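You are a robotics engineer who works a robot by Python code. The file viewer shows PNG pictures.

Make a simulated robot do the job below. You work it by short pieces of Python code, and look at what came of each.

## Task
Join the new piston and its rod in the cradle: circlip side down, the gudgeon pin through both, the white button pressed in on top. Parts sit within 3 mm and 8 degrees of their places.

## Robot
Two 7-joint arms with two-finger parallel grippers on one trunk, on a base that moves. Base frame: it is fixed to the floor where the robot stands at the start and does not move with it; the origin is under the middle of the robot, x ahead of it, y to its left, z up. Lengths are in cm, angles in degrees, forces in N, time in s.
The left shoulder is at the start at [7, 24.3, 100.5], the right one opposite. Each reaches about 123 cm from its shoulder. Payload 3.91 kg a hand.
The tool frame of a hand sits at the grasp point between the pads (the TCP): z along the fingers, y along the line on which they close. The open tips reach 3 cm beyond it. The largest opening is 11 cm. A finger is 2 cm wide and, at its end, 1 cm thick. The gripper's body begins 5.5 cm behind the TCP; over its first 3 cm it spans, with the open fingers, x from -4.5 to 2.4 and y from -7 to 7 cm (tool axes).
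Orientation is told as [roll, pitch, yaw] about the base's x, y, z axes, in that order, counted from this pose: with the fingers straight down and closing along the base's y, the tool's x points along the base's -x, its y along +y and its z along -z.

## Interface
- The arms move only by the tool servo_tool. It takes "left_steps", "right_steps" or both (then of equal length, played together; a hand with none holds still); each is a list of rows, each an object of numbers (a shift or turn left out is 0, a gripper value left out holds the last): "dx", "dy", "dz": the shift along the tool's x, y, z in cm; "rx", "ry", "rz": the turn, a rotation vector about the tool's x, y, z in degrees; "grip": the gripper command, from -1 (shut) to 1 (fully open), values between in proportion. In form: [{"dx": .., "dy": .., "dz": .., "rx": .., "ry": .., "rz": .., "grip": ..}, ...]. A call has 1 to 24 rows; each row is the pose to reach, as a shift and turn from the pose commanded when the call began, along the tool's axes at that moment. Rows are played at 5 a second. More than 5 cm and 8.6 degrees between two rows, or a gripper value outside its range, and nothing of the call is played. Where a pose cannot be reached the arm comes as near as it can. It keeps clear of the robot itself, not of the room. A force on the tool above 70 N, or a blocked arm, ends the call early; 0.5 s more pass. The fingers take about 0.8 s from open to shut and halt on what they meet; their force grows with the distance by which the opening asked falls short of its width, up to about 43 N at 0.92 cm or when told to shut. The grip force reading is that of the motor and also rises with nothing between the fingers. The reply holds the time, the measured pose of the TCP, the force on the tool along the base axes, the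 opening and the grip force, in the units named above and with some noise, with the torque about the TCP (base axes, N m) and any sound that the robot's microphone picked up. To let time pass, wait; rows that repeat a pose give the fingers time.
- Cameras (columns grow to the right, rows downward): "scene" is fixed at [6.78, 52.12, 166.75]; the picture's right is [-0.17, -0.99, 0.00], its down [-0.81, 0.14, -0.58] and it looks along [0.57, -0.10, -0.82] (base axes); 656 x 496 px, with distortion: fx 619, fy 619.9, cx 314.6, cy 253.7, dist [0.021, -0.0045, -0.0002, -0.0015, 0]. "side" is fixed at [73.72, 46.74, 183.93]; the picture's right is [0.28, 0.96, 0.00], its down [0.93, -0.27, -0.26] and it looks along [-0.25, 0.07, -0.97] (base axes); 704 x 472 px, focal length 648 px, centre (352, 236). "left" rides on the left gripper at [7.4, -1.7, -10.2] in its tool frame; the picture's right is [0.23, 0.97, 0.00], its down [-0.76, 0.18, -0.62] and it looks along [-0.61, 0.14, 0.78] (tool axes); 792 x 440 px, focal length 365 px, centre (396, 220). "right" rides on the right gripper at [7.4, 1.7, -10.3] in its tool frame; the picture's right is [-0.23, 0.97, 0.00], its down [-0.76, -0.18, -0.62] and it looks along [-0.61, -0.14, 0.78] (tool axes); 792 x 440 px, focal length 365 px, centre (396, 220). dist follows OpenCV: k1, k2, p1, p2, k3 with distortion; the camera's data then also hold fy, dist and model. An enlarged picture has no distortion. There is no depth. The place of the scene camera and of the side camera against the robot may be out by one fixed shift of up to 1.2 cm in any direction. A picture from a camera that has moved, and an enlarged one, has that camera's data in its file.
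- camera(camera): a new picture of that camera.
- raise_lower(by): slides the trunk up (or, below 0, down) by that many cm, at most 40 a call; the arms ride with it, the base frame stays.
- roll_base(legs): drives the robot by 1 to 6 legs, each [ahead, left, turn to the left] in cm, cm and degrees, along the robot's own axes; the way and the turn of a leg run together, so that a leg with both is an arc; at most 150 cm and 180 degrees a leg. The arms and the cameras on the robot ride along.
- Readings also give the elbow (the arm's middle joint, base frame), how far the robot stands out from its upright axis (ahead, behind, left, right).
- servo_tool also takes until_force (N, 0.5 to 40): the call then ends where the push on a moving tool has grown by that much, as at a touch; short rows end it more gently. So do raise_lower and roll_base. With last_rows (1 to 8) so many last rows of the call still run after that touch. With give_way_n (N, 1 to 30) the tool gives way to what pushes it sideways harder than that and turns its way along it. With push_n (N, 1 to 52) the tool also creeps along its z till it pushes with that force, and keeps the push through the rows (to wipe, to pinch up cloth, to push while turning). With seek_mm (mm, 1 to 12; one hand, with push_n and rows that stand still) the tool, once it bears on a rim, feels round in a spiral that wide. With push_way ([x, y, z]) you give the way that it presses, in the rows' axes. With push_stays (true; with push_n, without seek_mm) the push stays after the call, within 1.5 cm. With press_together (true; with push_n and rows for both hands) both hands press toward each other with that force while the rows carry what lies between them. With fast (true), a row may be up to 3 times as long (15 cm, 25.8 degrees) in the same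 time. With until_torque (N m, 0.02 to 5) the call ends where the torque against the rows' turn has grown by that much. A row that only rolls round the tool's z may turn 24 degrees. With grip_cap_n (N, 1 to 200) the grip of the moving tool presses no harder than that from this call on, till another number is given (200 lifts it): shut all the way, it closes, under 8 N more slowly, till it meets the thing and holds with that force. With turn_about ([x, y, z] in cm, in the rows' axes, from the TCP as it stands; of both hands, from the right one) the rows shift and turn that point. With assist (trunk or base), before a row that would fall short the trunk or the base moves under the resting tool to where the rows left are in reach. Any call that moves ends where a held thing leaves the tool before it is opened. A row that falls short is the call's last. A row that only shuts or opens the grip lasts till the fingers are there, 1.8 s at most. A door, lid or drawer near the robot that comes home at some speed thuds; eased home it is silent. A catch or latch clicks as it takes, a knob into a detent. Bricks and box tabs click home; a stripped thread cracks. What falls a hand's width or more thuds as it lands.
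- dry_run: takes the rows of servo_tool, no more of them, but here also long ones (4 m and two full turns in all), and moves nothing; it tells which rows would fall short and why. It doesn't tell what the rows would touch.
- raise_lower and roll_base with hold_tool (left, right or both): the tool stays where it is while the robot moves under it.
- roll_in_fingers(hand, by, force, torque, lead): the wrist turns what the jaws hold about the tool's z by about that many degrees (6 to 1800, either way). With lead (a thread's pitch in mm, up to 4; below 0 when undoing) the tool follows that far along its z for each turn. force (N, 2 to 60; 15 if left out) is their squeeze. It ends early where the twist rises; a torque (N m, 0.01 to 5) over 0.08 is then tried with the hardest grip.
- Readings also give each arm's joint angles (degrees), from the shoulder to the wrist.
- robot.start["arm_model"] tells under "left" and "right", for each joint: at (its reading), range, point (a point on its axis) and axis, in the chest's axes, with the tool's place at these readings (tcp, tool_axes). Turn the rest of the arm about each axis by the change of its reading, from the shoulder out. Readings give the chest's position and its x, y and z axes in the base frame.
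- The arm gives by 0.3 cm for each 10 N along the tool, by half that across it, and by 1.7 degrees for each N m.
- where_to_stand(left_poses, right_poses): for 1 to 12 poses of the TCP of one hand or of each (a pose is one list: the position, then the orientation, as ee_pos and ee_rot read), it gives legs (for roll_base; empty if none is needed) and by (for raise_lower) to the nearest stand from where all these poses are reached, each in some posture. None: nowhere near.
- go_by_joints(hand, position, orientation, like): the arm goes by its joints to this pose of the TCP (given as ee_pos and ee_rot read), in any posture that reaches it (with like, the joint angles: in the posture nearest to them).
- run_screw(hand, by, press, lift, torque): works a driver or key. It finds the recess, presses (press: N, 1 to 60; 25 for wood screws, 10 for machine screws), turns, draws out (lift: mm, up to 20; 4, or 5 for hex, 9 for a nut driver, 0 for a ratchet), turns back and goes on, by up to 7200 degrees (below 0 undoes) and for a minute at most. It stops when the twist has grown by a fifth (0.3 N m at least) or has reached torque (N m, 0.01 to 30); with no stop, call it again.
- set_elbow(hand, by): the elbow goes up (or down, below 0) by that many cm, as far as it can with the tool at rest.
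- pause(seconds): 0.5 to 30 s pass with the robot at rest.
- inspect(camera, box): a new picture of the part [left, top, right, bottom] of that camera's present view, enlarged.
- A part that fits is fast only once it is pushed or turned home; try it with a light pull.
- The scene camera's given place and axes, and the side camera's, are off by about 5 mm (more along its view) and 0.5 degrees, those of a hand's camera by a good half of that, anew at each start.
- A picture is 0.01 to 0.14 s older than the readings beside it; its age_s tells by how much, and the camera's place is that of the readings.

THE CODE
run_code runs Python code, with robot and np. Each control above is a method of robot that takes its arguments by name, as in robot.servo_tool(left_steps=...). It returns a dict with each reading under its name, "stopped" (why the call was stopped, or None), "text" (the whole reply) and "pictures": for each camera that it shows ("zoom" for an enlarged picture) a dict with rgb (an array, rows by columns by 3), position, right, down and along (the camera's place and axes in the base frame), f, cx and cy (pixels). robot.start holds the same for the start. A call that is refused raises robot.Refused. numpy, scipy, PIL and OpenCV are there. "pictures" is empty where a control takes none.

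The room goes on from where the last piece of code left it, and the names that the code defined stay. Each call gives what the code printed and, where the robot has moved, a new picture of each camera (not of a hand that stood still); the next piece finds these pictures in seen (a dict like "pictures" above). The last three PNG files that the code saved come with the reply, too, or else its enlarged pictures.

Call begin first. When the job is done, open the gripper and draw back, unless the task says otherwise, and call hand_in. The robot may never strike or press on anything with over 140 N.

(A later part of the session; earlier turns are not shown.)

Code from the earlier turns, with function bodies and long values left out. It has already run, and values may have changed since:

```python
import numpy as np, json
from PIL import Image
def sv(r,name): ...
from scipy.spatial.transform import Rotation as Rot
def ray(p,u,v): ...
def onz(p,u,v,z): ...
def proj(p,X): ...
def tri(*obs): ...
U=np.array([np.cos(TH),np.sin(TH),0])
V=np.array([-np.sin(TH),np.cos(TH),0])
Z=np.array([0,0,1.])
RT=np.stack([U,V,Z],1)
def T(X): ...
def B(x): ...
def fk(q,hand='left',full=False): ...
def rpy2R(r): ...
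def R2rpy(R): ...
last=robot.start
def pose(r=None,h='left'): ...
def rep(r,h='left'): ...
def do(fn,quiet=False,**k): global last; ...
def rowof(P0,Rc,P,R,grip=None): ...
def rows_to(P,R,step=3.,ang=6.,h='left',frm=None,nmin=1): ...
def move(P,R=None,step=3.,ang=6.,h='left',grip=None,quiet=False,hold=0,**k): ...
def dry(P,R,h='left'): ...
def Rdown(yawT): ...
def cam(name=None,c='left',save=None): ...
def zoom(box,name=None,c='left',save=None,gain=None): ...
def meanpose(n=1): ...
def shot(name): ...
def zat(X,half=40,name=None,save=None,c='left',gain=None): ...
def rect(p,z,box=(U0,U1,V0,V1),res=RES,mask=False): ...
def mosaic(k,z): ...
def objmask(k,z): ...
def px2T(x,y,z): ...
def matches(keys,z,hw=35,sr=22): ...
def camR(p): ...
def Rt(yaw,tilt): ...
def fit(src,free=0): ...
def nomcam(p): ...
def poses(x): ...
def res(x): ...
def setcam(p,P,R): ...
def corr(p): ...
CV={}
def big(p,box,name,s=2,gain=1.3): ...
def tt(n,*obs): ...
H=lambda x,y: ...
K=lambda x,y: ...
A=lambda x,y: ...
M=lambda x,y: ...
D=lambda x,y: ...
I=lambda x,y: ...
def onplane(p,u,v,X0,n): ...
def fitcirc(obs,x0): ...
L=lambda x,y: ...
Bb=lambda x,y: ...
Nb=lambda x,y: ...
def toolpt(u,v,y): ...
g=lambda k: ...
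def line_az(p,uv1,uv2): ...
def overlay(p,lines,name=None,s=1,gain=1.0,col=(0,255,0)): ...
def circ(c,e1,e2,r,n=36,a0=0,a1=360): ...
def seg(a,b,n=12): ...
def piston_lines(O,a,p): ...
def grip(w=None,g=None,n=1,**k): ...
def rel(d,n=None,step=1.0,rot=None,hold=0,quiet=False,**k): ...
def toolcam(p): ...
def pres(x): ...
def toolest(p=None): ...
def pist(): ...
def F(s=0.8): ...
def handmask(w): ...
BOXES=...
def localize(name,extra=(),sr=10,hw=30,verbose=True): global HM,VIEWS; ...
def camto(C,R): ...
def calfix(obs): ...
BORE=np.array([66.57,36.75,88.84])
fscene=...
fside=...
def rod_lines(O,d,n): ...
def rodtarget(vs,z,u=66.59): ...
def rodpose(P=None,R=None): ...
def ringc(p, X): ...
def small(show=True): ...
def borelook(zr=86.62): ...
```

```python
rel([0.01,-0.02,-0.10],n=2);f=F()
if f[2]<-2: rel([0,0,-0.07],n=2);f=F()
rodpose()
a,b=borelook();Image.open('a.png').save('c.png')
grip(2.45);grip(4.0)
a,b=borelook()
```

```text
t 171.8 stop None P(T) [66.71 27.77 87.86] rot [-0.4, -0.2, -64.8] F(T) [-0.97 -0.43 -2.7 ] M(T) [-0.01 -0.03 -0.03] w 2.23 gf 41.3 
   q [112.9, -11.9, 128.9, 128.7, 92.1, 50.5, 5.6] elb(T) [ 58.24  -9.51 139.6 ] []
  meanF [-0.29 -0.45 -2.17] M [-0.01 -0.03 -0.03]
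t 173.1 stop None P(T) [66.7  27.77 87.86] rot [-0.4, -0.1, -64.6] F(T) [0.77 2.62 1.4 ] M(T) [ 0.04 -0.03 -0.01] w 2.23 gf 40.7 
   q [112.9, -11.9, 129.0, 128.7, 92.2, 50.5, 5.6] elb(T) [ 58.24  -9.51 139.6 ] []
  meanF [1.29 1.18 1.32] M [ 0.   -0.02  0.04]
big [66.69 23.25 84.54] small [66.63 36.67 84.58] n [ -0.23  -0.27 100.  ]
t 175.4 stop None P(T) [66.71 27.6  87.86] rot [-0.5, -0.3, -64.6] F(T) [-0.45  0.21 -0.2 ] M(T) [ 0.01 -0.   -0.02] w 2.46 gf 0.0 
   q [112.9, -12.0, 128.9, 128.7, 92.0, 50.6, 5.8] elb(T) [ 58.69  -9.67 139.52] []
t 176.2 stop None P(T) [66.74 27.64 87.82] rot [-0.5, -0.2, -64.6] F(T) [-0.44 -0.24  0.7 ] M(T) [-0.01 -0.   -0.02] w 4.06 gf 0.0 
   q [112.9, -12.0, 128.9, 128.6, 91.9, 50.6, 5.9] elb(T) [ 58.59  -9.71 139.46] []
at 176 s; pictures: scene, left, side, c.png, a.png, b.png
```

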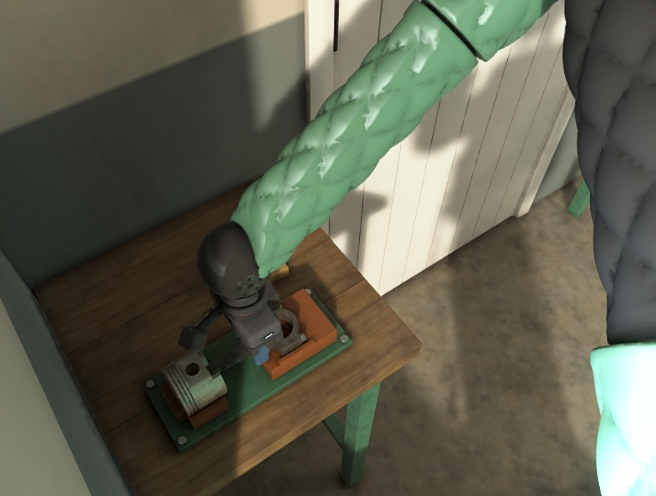

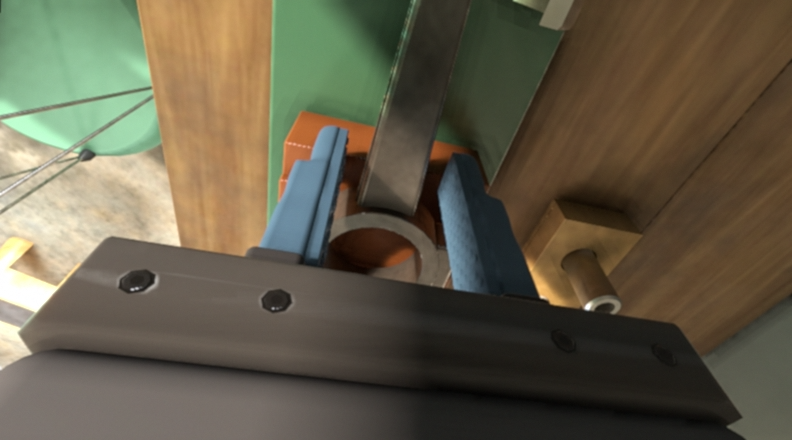

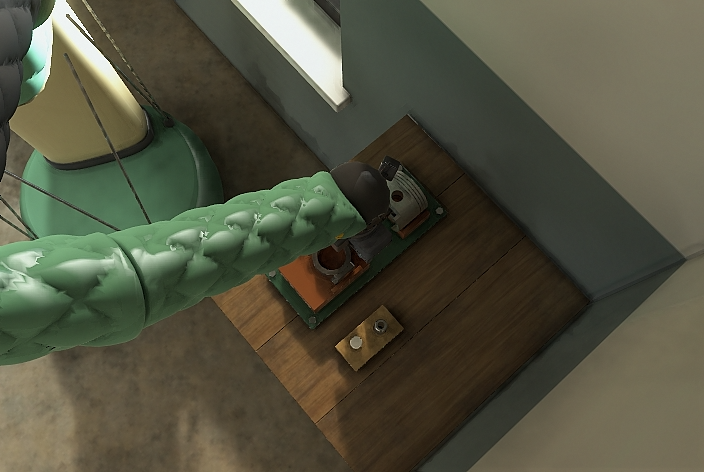

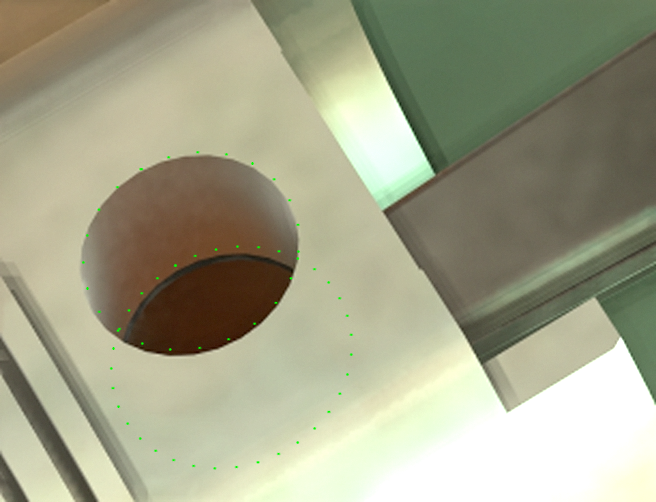

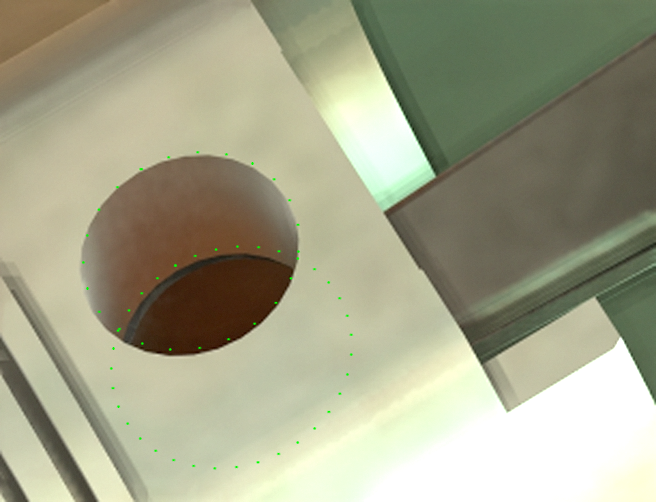

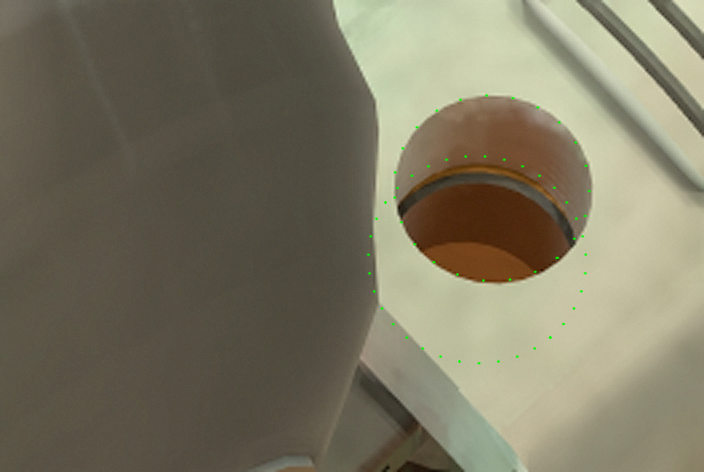

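```python
rel([0,0,3],step=0.8,until_force=4);rel([0,0,6],step=2)
move(B([69,33,97]),Rt(-20,0),grip=1)
Rv=Rt(-15,35)
move(camto(B([66.57,36.75,107]),Rv),Rv)
shot('T');zat(B([66.6,36.75,88.7]),30,'T_z',save='a.png',gain=1.5);print(T(localize('T',extra=[(64,69,20,36,87)])[0]),T(CV['T']['position']))
```

```text
t 177.8 stop None P(T) [66.73 27.75 90.74] rot [-0.5, -0.2, -64.6] F(T) [0.2  0.68 0.1 ] M(T) [-0.01  0.   -0.02] w 4.06 gf 0.1 
   q [114.9, -13.1, 127.0, 129.5, 88.7, 51.9, 7.5] elb(T) [ 57.41 -10.27 141.29] []
t 179.0 stop None P(T) [66.74 27.6  96.65] rot [-0.5, -0.2, -64.6] F(T) [ 0.7 -1.1  0.9] M(T) [ 0.   -0.01 -0.03] w 4.06 gf 0.1 
   q [119.3, -15.5, 123.3, 130.6, 81.8, 54.5, 11.3] elb(T) [ 54.46 -11.01 144.71] []
t 181.8 stop None P(T) [68.97 33.18 96.83] rot [-0.1, -0.4, 4.9] F(T) [0.34 0.73 0.2 ] M(T) [ 0.01 -0.03  0.02] w 11.01 gf 0.0 
   q [114.8, -11.5, 117.0, 126.8, 82.5, 59.2, 77.3] elb(T) [ 58.33  -8.38 142.  ] []
t 184.1 stop None P(T) [67.02 38.24 94.69] rot [0.0, 35.1, 10.0] F(T) [-0.59  0.38 -0.5 ] M(T) [ 0.01 -0.   -0.01] w 11.01 gf 0.1 
   q [99.7, -10.1, 110.6, 113.9, 52.1, 71.8, 100.7] elb(T) [ 62.06  -8.83 128.88] []
loc T 39 [ 0.02 -0.01 -0.04] [ 0.   -0.04 -0.05] res 0.003690324352617773
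[67.03 38.21 94.69] [ 66.5   36.59 107.2 ]
at 185 s; pictures: scene, left, side, a.png
```

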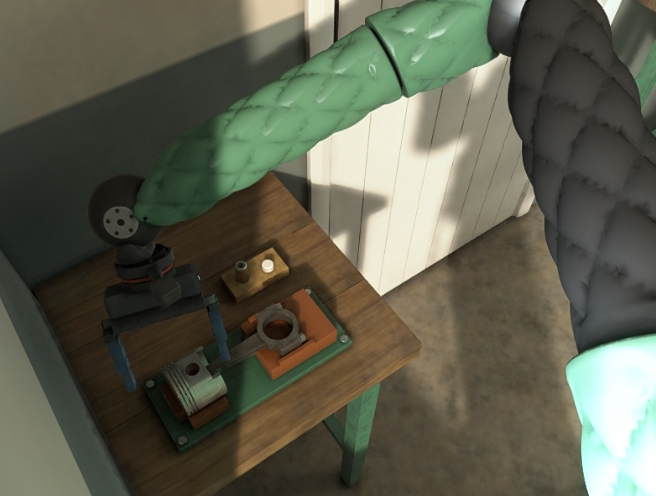

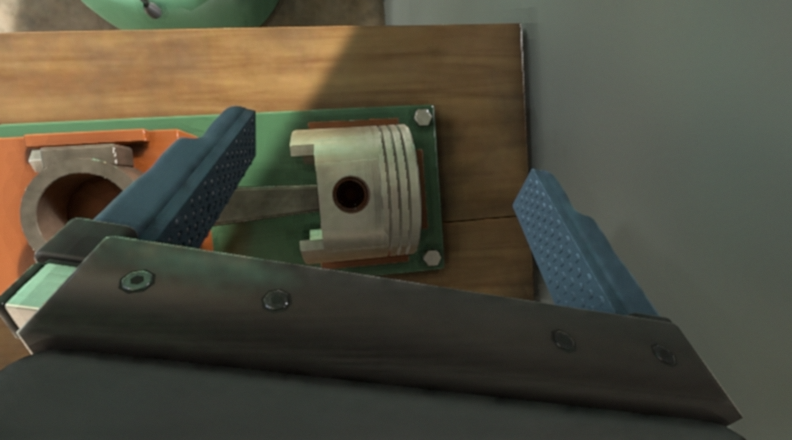

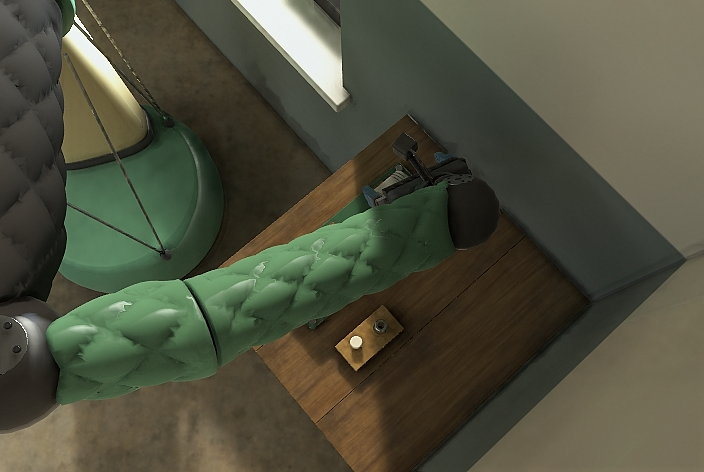

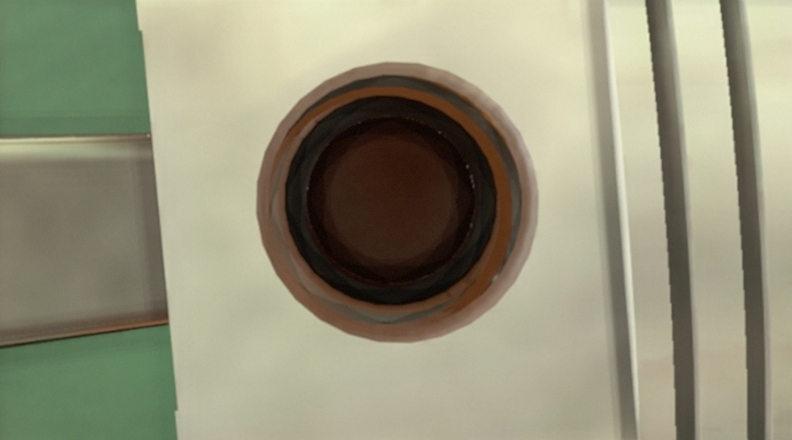

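```python
BOXES[5]=(62,71,19,36,87);BOXES[6]=(62,71,19,36,87)
print(T(onz(CV['T_z'],397.5,202,88.84)))
move(B([72,30,98]),Rt(-20,0))
move(B([78,20,92.5]),Rt(0,0))
shot('U');zat(B([79.2,20,83]),75,'U_z',save='a.png',gain=1.0);print(T(localize('U')[0]))
move(B([81,21,93]),Rt(-90,0))
move(B([84,20,92]),Rt(-180,-12))
shot('V');zat(B([79.2,20,83]),75,'V_z',save='b.png',gain=1.0);print(T(localize('V')[0]))
```

```text
[66.57 36.77 88.84]
t 186.3 stop None P(T) [71.85 30.01 98.01] rot [0.0, 0.3, 4.6] F(T) [-0.36  0.17 -0.6 ] M(T) [0.   0.   0.01] w 11.01 gf 0.0 
   q [114.8, -14.7, 117.4, 123.8, 79.9, 60.4, 84.0] elb(T) [ 56.5  -10.97 141.54] []
t 188.3 stop None P(T) [78.25 19.88 92.45] rot [-0.3, 0.1, 24.7] F(T) [-0.1   0.27 -0.2 ] M(T) [-0.01  0.   -0.04] w 11.01 gf 0.1 
   q [109.7, -21.4, 121.9, 116.3, 83.8, 60.7, 116.5] elb(T) [ 53.91 -16.89 136.21] []
loc U 394 [0.04 0.01 0.04] [ 0.11 -0.03  0.1 ] res 0.00440039739921258
[78.22 19.96 92.5 ]
t 192.1 stop None P(T) [80.95 21.14 92.96] rot [0.2, 0.2, -65.0] F(T) [-0.66 -0.24 -0.4 ] M(T) [ 0.01 -0.03  0.  ] w 11.01 gf 0.0 
   q [113.3, -17.0, 125.4, 112.8, 78.4, 56.3, 29.5] elb(T) [ 55.86 -13.16 139.38] []
t 196.4 stop None P(T) [83.88 19.89 92.07] rot [0.2, -12.0, -155.4] F(T) [-0.36  0.17  1.1 ] M(T) [-0.    0.01  0.  ] w 11.01 gf 0.0 
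   q [116.4, -9.3, 133.2, 102.7, 56.6, 58.1, -43.9] elb(T) [ 59.04  -7.2  142.52] []
loc V 243 [-0.    0.06 -0.03] [ 0.    0.06 -0.06] res 0.004602494041376191
[83.8  20.01 92.01]
at 197 s; pictures: scene, left, side, a.png, b.png
```

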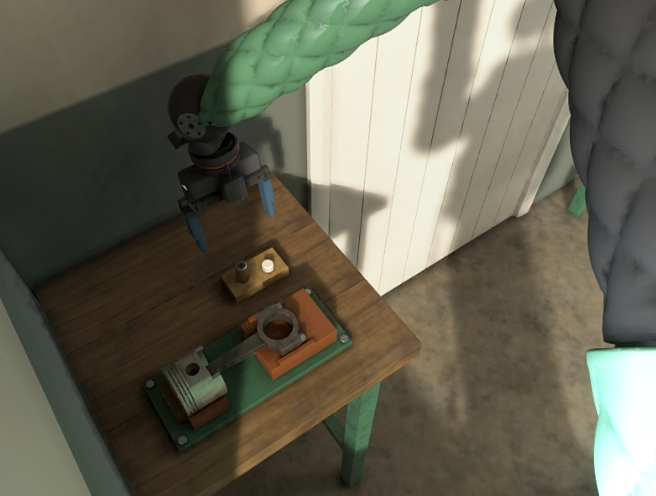

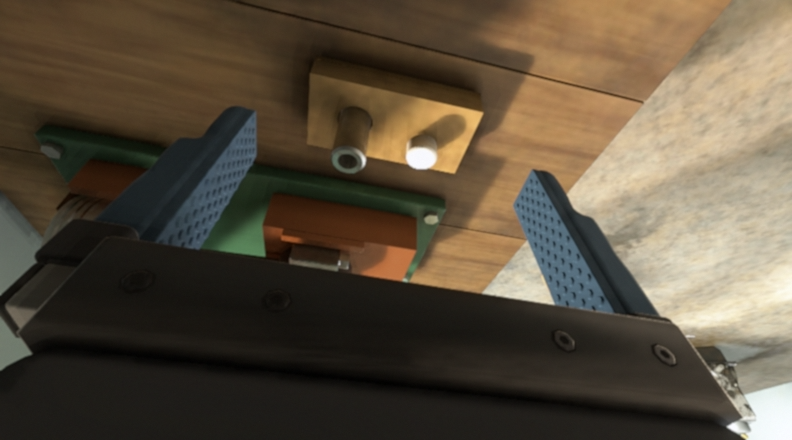

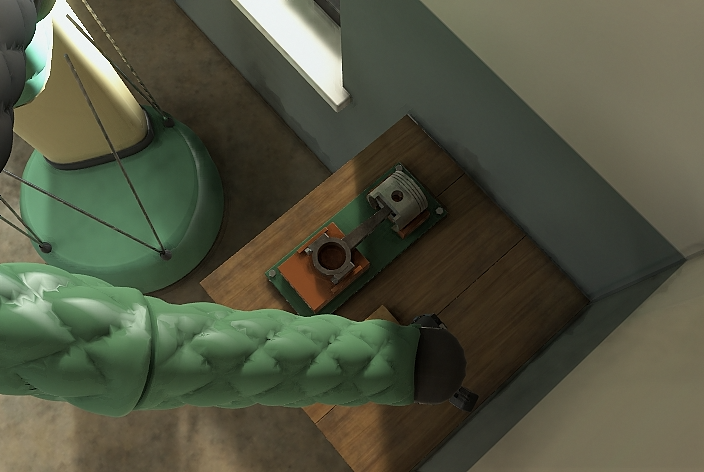

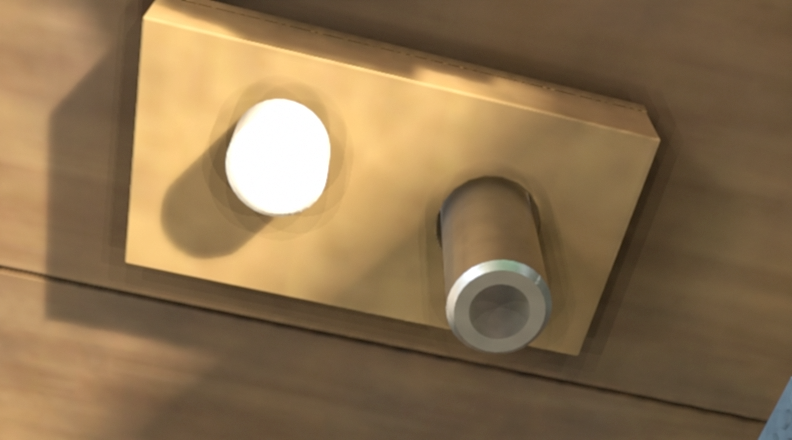

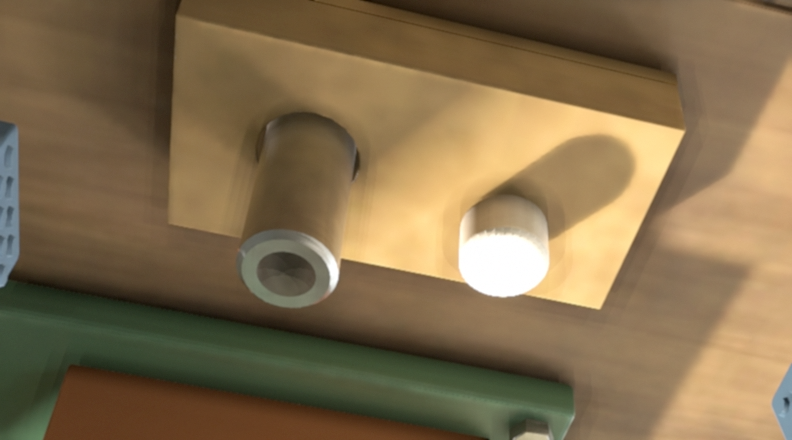

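```python
PIN=tt('pin',('U_z',499,312),('V_z',286.5,274.5))
tt('block',('U_z',143,19),('V_z',601,308));tt('block',('U_z',660,139),('V_z',169,222));tt('block',('U_z',579,355),('V_z',177,14));tt('block',('U_z',126,262),('V_z',685,129))
print('line',tt('x',('U_z',643,109),('U_z',643.1,109),) if 0 else T(onplane(CV['U_z'],640,108,np.array([76.6,0,0]),np.array([1.,0,0]))@RT.T))
pino=fitcirc([('U_z',446,308),('U_z',551,302),('U_z',500,260),('V_z',238,265),('V_z',340,270),('V_z',288,229)],[79.5,22,85.3,.9])
btn=fitcirc([('U_z',226,165),('U_z',275,215),('U_z',328,170),('U_z',240,200),('U_z',312,203),('V_z',458,258),('V_z',549,264),('V_z',503,297),('V_z',470,285),('V_z',536,286)],[78.8,17.7,82.9,.9])
btn0=fitcirc([('U_z',281,98),('U_z',246,112),('U_z',318,117),('V_z',505,194),('V_z',472,206),('V_z',540,211)],[78.8,17.7,81.7,.9])
Rpin=Rdown(0)
grip(4.0)
move(B([81,21,93]),Rt(-90,0));move(B([PIN[0],PIN[1],91]),Rt(-45,0))
```

```text
pin [79.55 21.99 85.65] [0.01 0.01]
block [77.1  14.85 82.05] [0.01 0.01]
block [77.07 24.76 82.  ] [0.01 0.01]
block [82.01 24.79 82.01] [0.01 0.01]
block [82.01 14.86 82.02] [0.01 0.01]
line [76.6  24.18 82.  ]
[79.55 21.98 85.5   0.94] rms 0.002744438952595365
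[78.81 17.66 83.21  0.95] rms 0.017967394212331626
[78.8  17.66 82.08  0.9 ] rms 0.010102271165709205
t 197.9 stop None P(T) [84.01 19.83 92.09] rot [-0.2, -11.9, -155.3] F(T) [ 1.   -0.46 -0.4 ] M(T) [ 0.   -0.02 -0.01] w 3.98 gf 0.0 
   q [116.3, -9.6, 133.1, 102.7, 56.5, 58.0, -43.6] elb(T) [ 58.74  -7.34 142.23] []
t 201.7 stop None P(T) [80.87 21.12 92.92] rot [0.1, -0.5, -65.1] F(T) [ 0.56 -0.7   0.5 ] M(T) [ 0.01 -0.04 -0.01] w 3.98 gf 0.1 
   q [113.5, -16.6, 125.7, 112.8, 78.5, 56.5, 29.1] elb(T) [ 56.02 -13.2  139.5 ] []
t 203.6 stop None P(T) [79.43 21.99 91.04] rot [0.1, 0.2, -20.1] F(T) [ 0.01 -0.45  0.7 ] M(T) [-0.    0.01  0.  ] w 3.98 gf 0.1 
   q [109.8, -17.8, 123.3, 114.1, 82.5, 58.2, 71.2] elb(T) [ 56.12 -14.28 136.65] []
at 204 s; pictures: scene, left, side
```

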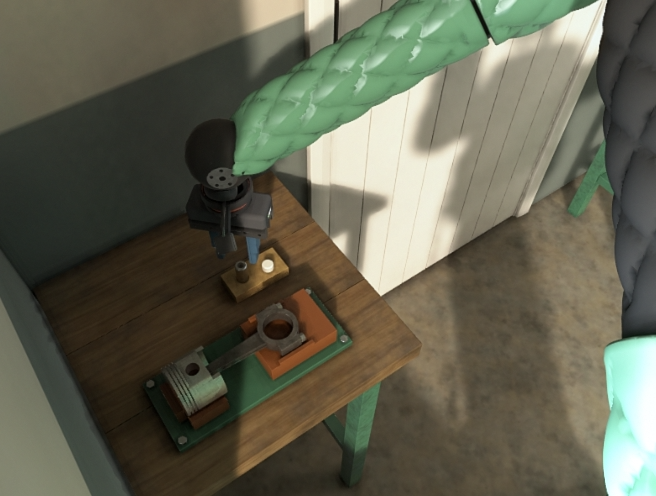

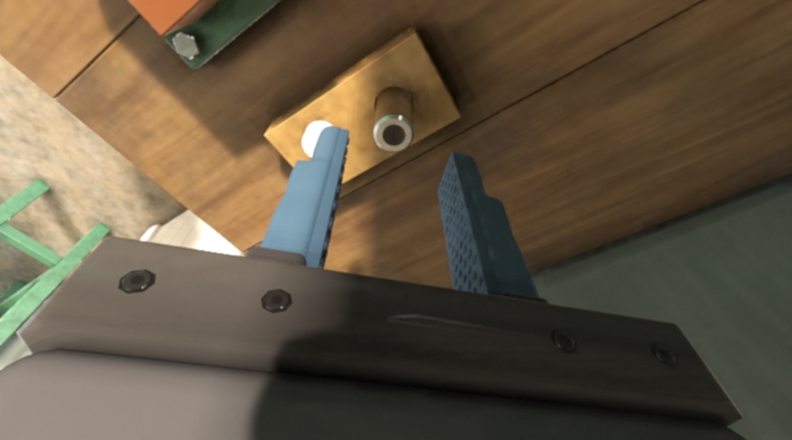

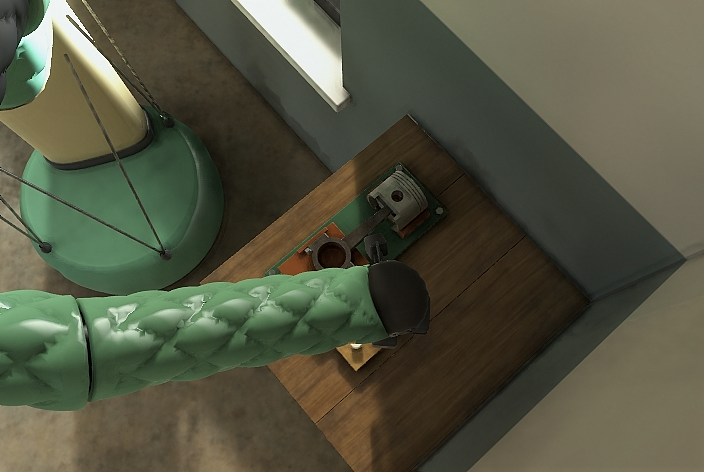

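```python
Rpin=Rdown(-90)
def fine(P,R,tol=0.07,atol=0.25,it=3,**k):
    # go to a pose, with the averaged estimate
    for i in range(it):
        meanpose();Pe,Re=toolest();d=P-Pe;w=Rot.from_matrix(R@Re.T).as_rotvec(degrees=True)
        if np.linalg.norm(d)<tol and np.linalg.norm(w)<atol:break
        g=1.0 if np.linalg.norm(d)>0.4 else 0.7
        rel(T(d)*g,rot=T(w)*0.7,step=0.6,quiet=True,**k)
        if last['stopped']:print(last['stopped']);break
    Pe,Re=toolest();print('at',T(Pe),'err',T(P-Pe),T(Rot.from_matrix(R@Re.T).as_rotvec(degrees=True)))
move(B([PIN[0],PIN[1],89.6]),Rpin)
fine(B([PIN[0],PIN[1],89.4]),Rpin)
p=corr(zoom([250,40,550,206]));overlay(p,[circ(B([*PIN[:2],85.5]),U,V,.93)],'a.png',1.2)
rel([0,0,-2.2],step=0.5,until_force=4)
fine(B([PIN[0],PIN[1],87.2]),Rpin,it=2)
p=corr(zoom([250,80,550,246]));overlay(p,[circ(B([*PIN[:2],85.5]),U,V,.93)],'b.png',1.2);
```

```text
t 205.6 stop None P(T) [79.67 22.03 89.68] rot [-0.3, 0.2, -65.2] F(T) [-0.21 -0.45 -0.7 ] M(T) [ 0.04  0.01 -0.01] w 3.98 gf 0.0 
   q [110.8, -16.0, 126.4, 113.5, 81.8, 54.9, 26.3] elb(T) [ 56.82 -12.64 137.55] []
at [79.62 21.95 89.44] err [-0.08  0.04 -0.04] [ 0.36 -0.18 -0.15]
t 210.0 stop None P(T) [79.58 21.99 87.22] rot [-0.2, -0.4, -65.1] F(T) [ 0.94 -0.11 -0.1 ] M(T) [ 0.    0.03 -0.01] w 3.98 gf 0.0 
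   q [109.2, -15.1, 127.6, 113.0, 84.1, 54.1, 25.0] elb(T) [ 58.04 -12.26 136.35] []
at [79.54 21.93 87.29] err [ 0.    0.06 -0.09] [-0.18  0.01 -0.1 ]
at 212 s; pictures: scene, left, side, a.png, b.png
```

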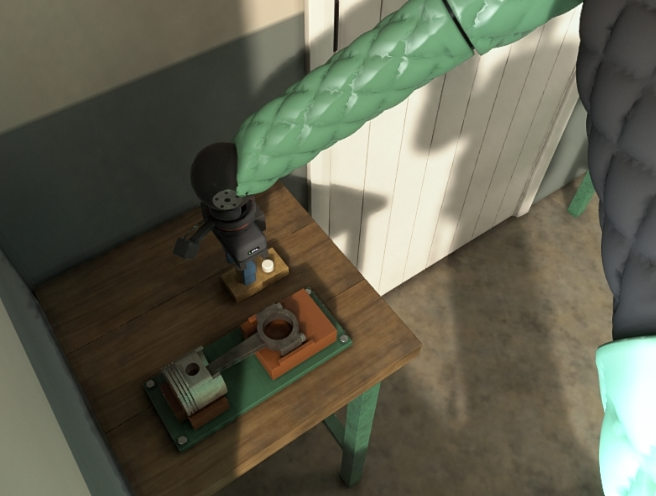

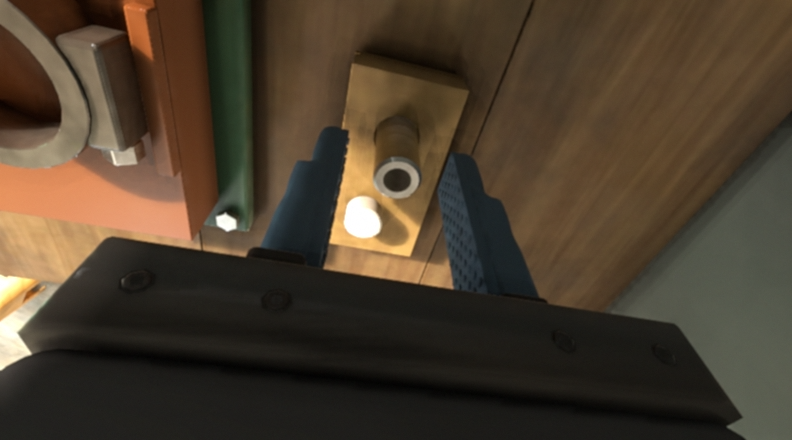

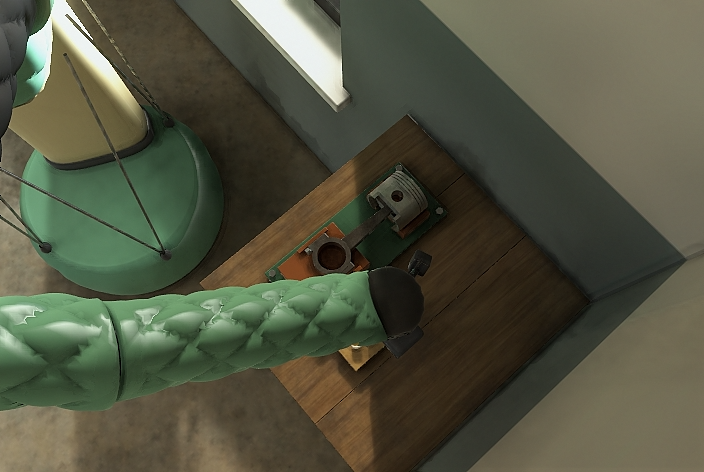

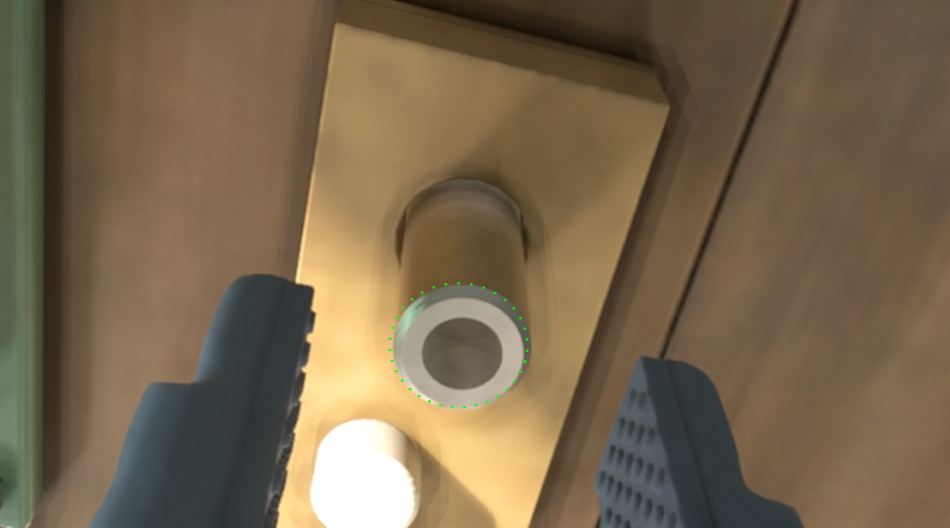

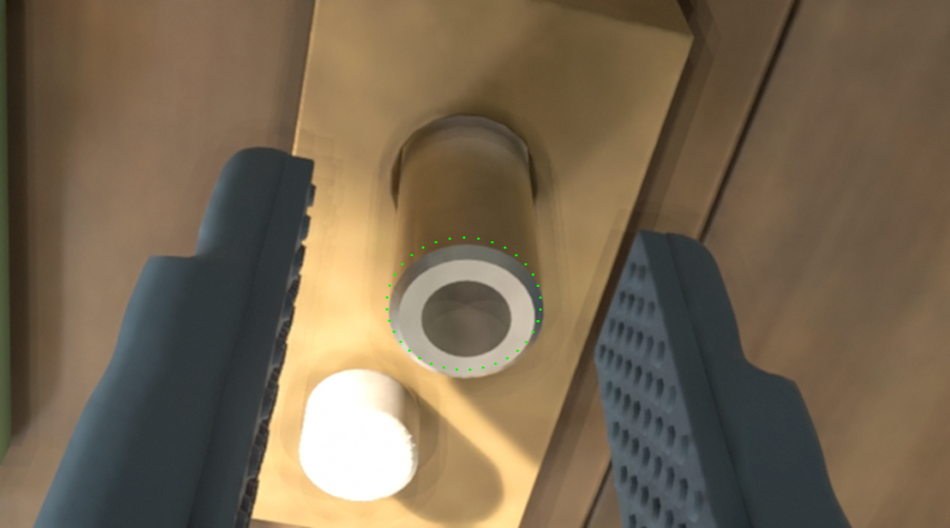

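```python
grip(2.5);grip(g=-1,grip_cap_n=10);grip(g=-1,n=3,grip_cap_n=200);F()
shot('W');zoom([310,95,490,215],'W_z',save='a.png',gain=1.1);Pg,Rg=localize('W');print(T(Pg),R2rpy(Rg))
rel([0,0,2.4],step=0.3,until_force=5);F()
if not last['stopped']:
    rel([0,0,3],step=1);F()
    pz=zoom([310,75,490,215],'pz',save='b.png',gain=1.2)
```

```text
t 212.6 stop None P(T) [79.55 21.96 87.27] rot [-0.1, 0.0, -65.4] F(T) [-0.43 -0.46  0.4 ] M(T) [-0.03 -0.03  0.02] w 2.48 gf 0.0 
   q [109.1, -15.3, 127.5, 113.0, 84.1, 53.8, 24.9] elb(T) [ 57.72 -12.64 136.38] []
t 214.0 stop None P(T) [79.51 21.98 87.34] rot [-0.1, 0.0, -65.4] F(T) [-0.96  0.55  4.5 ] M(T) [-0.01  0.02  0.02] w 1.8 gf 10.5 
   q [109.1, -15.4, 127.4, 113.1, 84.0, 53.8, 24.9] elb(T) [ 57.72 -12.64 136.38] []
t 214.7 stop None P(T) [79.52 21.97 87.34] rot [-0.2, 0.2, -65.2] F(T) [-0.65 -0.69  3.9 ] M(T) [-0.03 -0.01  0.  ] w 1.79 gf 40.4 
   q [109.0, -15.3, 127.4, 113.0, 83.9, 53.9, 25.0] elb(T) [ 57.72 -12.64 136.38] []
  meanF [-0.61 -0.06  3.55] M [ 0.   -0.01  0.04]
loc W 193 [ 0.07  0.03 -0.01] [-0.08 -0.01 -0.12] res 0.0034387998013309514
[79.51 22.08 87.34] [ -0.21   0.15 -65.4 ]
t 218.0 stop None P(T) [79.62 22.11 89.49] rot [-0.2, 0.2, -65.2] F(T) [-0.67 -0.02 -0.3 ] M(T) [ 0.02 -0.01 -0.02] w 1.79 gf 40.8 
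   q [111.0, -15.8, 126.7, 113.7, 81.7, 54.6, 25.9] elb(T) [ 57.21 -12.4  137.49] []
  meanF [-0.27 -0.08 -0.71] M [-0.01 -0.   -0.03]
t 219.9 stop None P(T) [79.55 22.01 92.74] rot [-0.1, 0.2, -65.4] F(T) [-0.3   1.02 -0.4 ] M(T) [-0.01  0.02  0.  ] w 1.79 gf 40.7 
   q [112.9, -16.8, 124.9, 114.4, 79.4, 56.5, 27.0] elb(T) [ 55.91 -13.21 139.49] []
  meanF [-0.1   0.12 -0.88] M [-0.03 -0.01 -0.01]
at 221 s; pictures: scene, left, side, a.png, b.png
```

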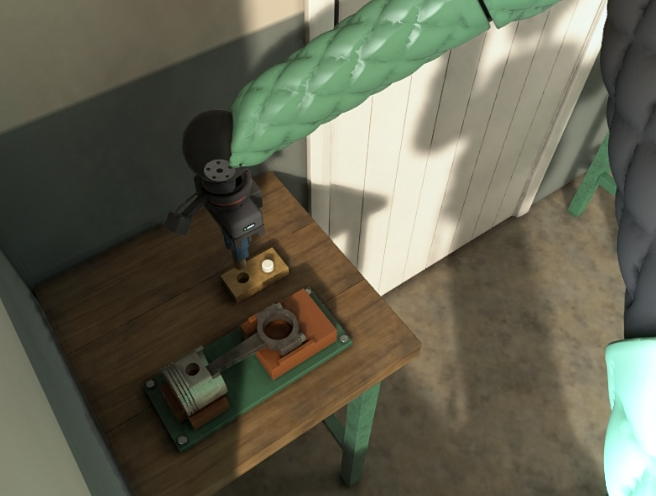

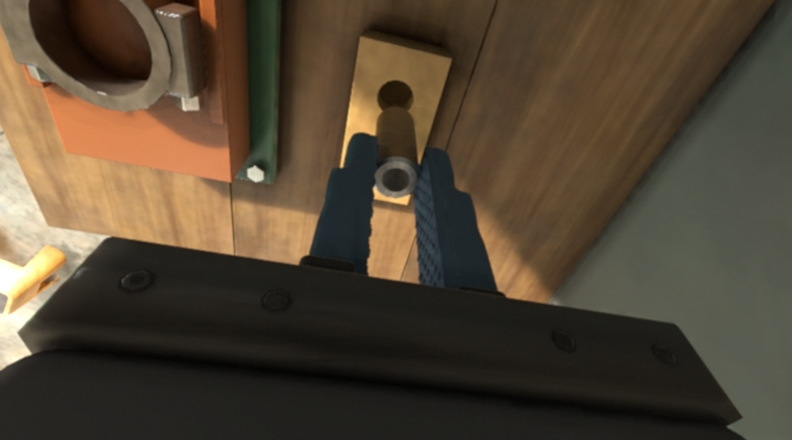

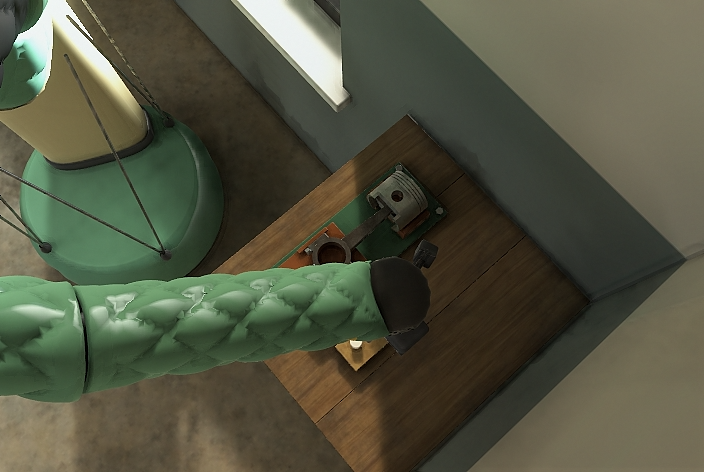

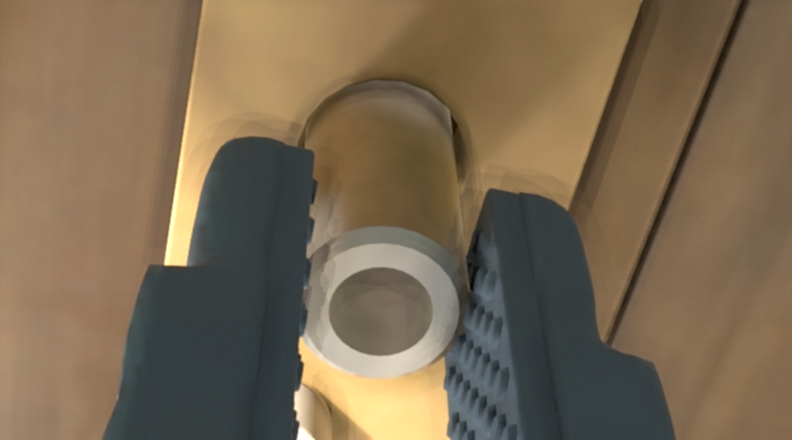

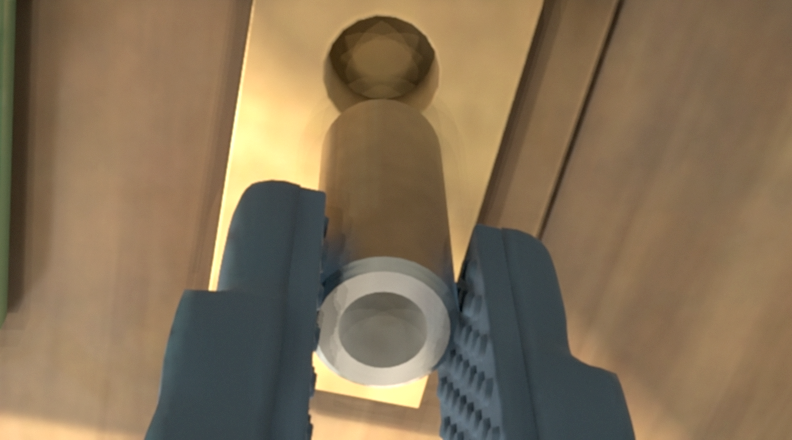

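```python
pinT=Rg.T@(B(PIN)-Pg);pinA=Rg.T@(-Z);print(pinT,pinA*100)
rel([0,0,6.5],step=2)
move(B([66.57,36.75,99]),Rg,step=2)
def pinpose(P=None,R=None):
    if P is None:P,R=toolest()
    t=P+R@pinT;a=R@pinA;print('pin top',T(t),'bottom',T(t+5.2*a),'tilt deg',np.degrees(T(a)[:2]));return t,a
Pb=B([66.57,36.76,88.84+5.2+1.0])-Rg@pinT
move(Pb,Rg,step=1);fine(Pb,Rg)
shot('X');zoom([310,55,490,215],'X_z');t,a=pinpose(*localize('X'))
def pin_lines(t,a,L=5.2): 
    return [circ(t+a*.15,U,V,.93,24),circ(t+a*(L-.15),U,V,.93,24),circ(B(BORE),U,V,.945,24)]
overlay(CV['X_z'],pin_lines(t,a),'a.png',1.4,1.1)
s1=fscene(zat(B([66.6,36.75,92]),30,c='scene'));overlay(s1,pin_lines(t,a),'b.png',1.3,1.3)
s2=fside(zat(B([66.6,36.75,91]),26,c='side'));overlay(s2,pin_lines(t,a),'c.png',1.3,1.3);
```

```text
[-0.09  0.04  1.7 ] [ -0.25   0.37 100.  ]
t 221.8 stop None P(T) [79.55 22.04 98.97] rot [-0.3, 0.3, -65.3] F(T) [-0.33  0.48 -1.2 ] M(T) [-0.   -0.01  0.01] w 1.79 gf 40.1 
   q [116.9, -18.5, 121.8, 115.3, 74.5, 60.0, 29.2] elb(T) [ 53.69 -13.73 142.91] []
t 224.8 stop None P(T) [66.59 36.95 98.99] rot [0.1, -0.2, -65.3] F(T) [-0.66 -0.47 -1.5 ] M(T) [0.05 0.01 0.01] w 1.79 gf 40.3 
   q [120.2, -6.7, 116.8, 128.2, 77.8, 55.3, 4.0] elb(T) [ 58.52  -3.5  146.56] []
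t 225.8 stop None P(T) [66.46 36.77 96.71] rot [-0.4, 0.1, -65.5] F(T) [ 0.54 -0.03 -0.4 ] M(T) [ 0.01 -0.   -0.01] w 1.79 gf 39.8 
   q [118.9, -5.8, 118.6, 128.0, 79.7, 53.8, 3.1] elb(T) [ 59.45  -2.89 145.14] []
at [66.53 36.9  96.71] err [ 0.01 -0.05  0.03] [ 0.04 -0.17 -0.06]
loc X 450 [ 0.06 -0.03 -0.01] [-0.04  0.02 -0.01] res 0.004215611286910298
pin top [66.61 36.77 95.  ] bottom [66.59 36.77 89.8 ] tilt deg [-0.2  -0.07]
at 229 s; pictures: scene, left, side, a.png, b.png, c.png
```

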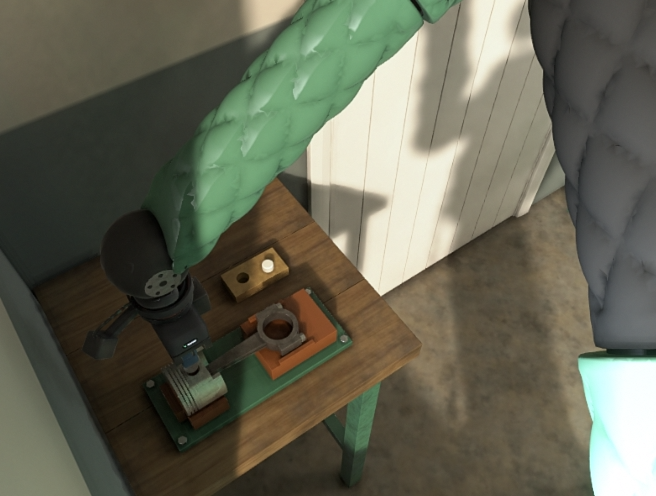

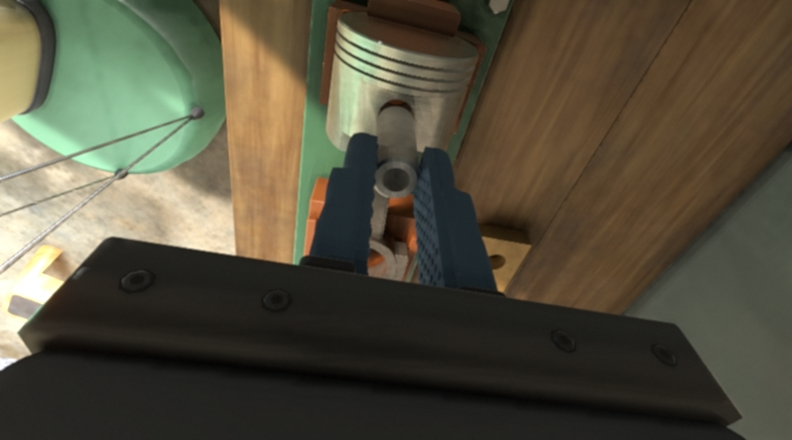

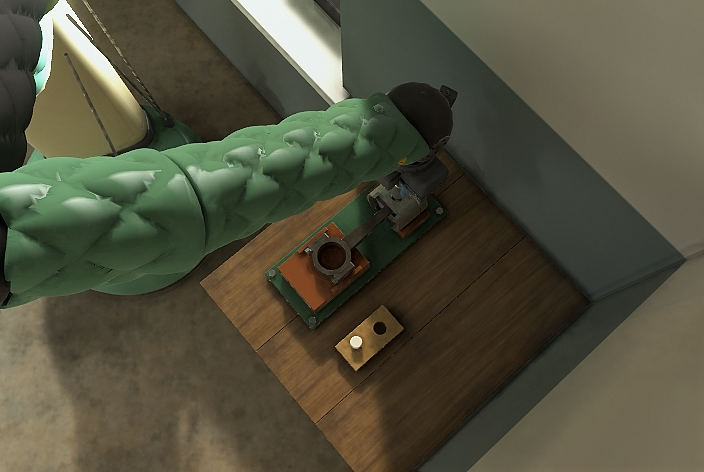

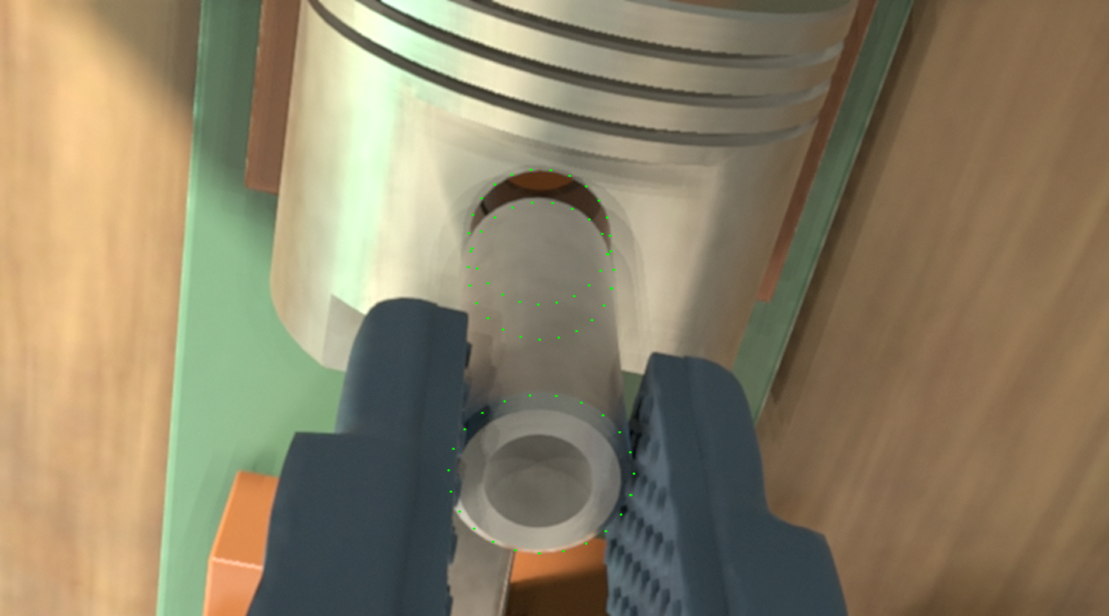

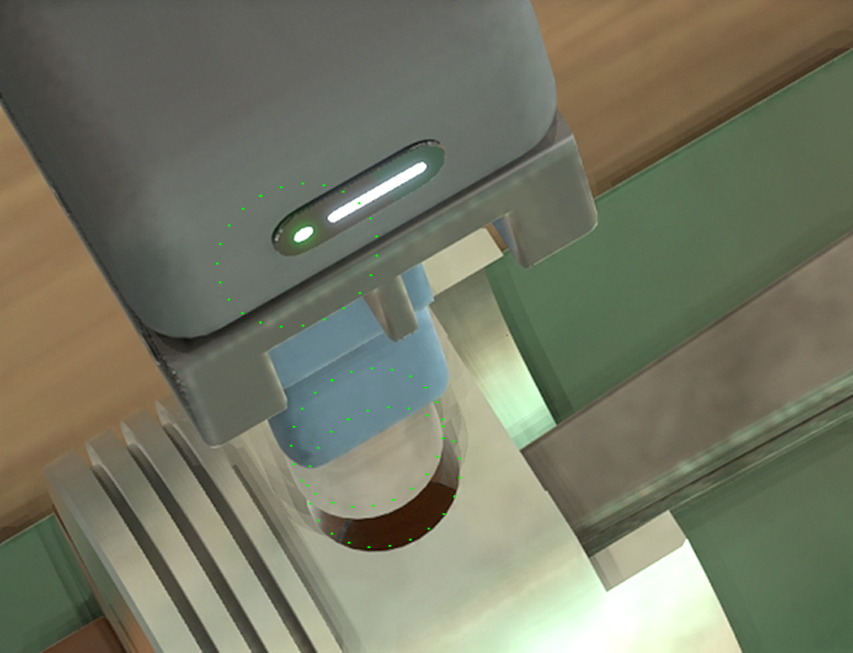

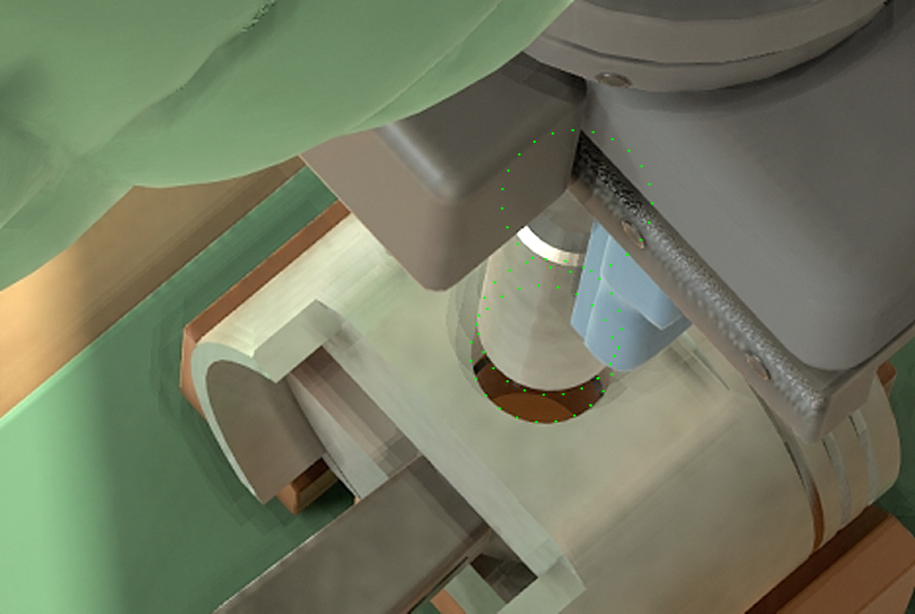

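```python
rel([0.04,-0.03,-0.5],n=3,until_force=3)
rel([0,0,-1.4],n=20,until_force=4);F();t,a=pinpose()
zoom([310,55,490,215],save='a.png',gain=1.1);zat(B([66.6,36.75,90]),26,c='side',save='b.png',gain=1.2);
```

```text
t 229.5 stop None P(T) [66.69 36.84 96.23] rot [-0.4, 0.1, -65.3] F(T) [ 0.19 -0.31 -1.9 ] M(T) [0.02 0.   0.02] w 1.79 gf 40.7 
   q [118.4, -5.5, 119.0, 127.8, 80.4, 53.6, 2.9] elb(T) [ 59.77  -2.95 145.09] []
t 232.4 stop stopped in row 12 (left hand): the force on the tool changed by as much as was asked; the commanded pose now lies on the row's line, as far along as the tool got P(T) [66.63 36.75 95.44] rot [-0.3, 0.1, -65.4] F(T) [ 0.22  0.01 -1.8 ] M(T) [ 0.   -0.01 -0.06] w 1.79 gf 40.3 
   q [117.9, -5.4, 119.4, 127.7, 81.1, 53.3, 2.6] elb(T) [ 59.92  -2.71 144.46] []
  meanF [-0.22  0.26 -0.39] M [ 0.01 -0.   -0.02]
pin top [66.65 36.63 93.84] bottom [66.63 36.62 88.64] tilt deg [-0.16 -0.05]
at 233 s; pictures: scene, left, side, a.png, b.png
```

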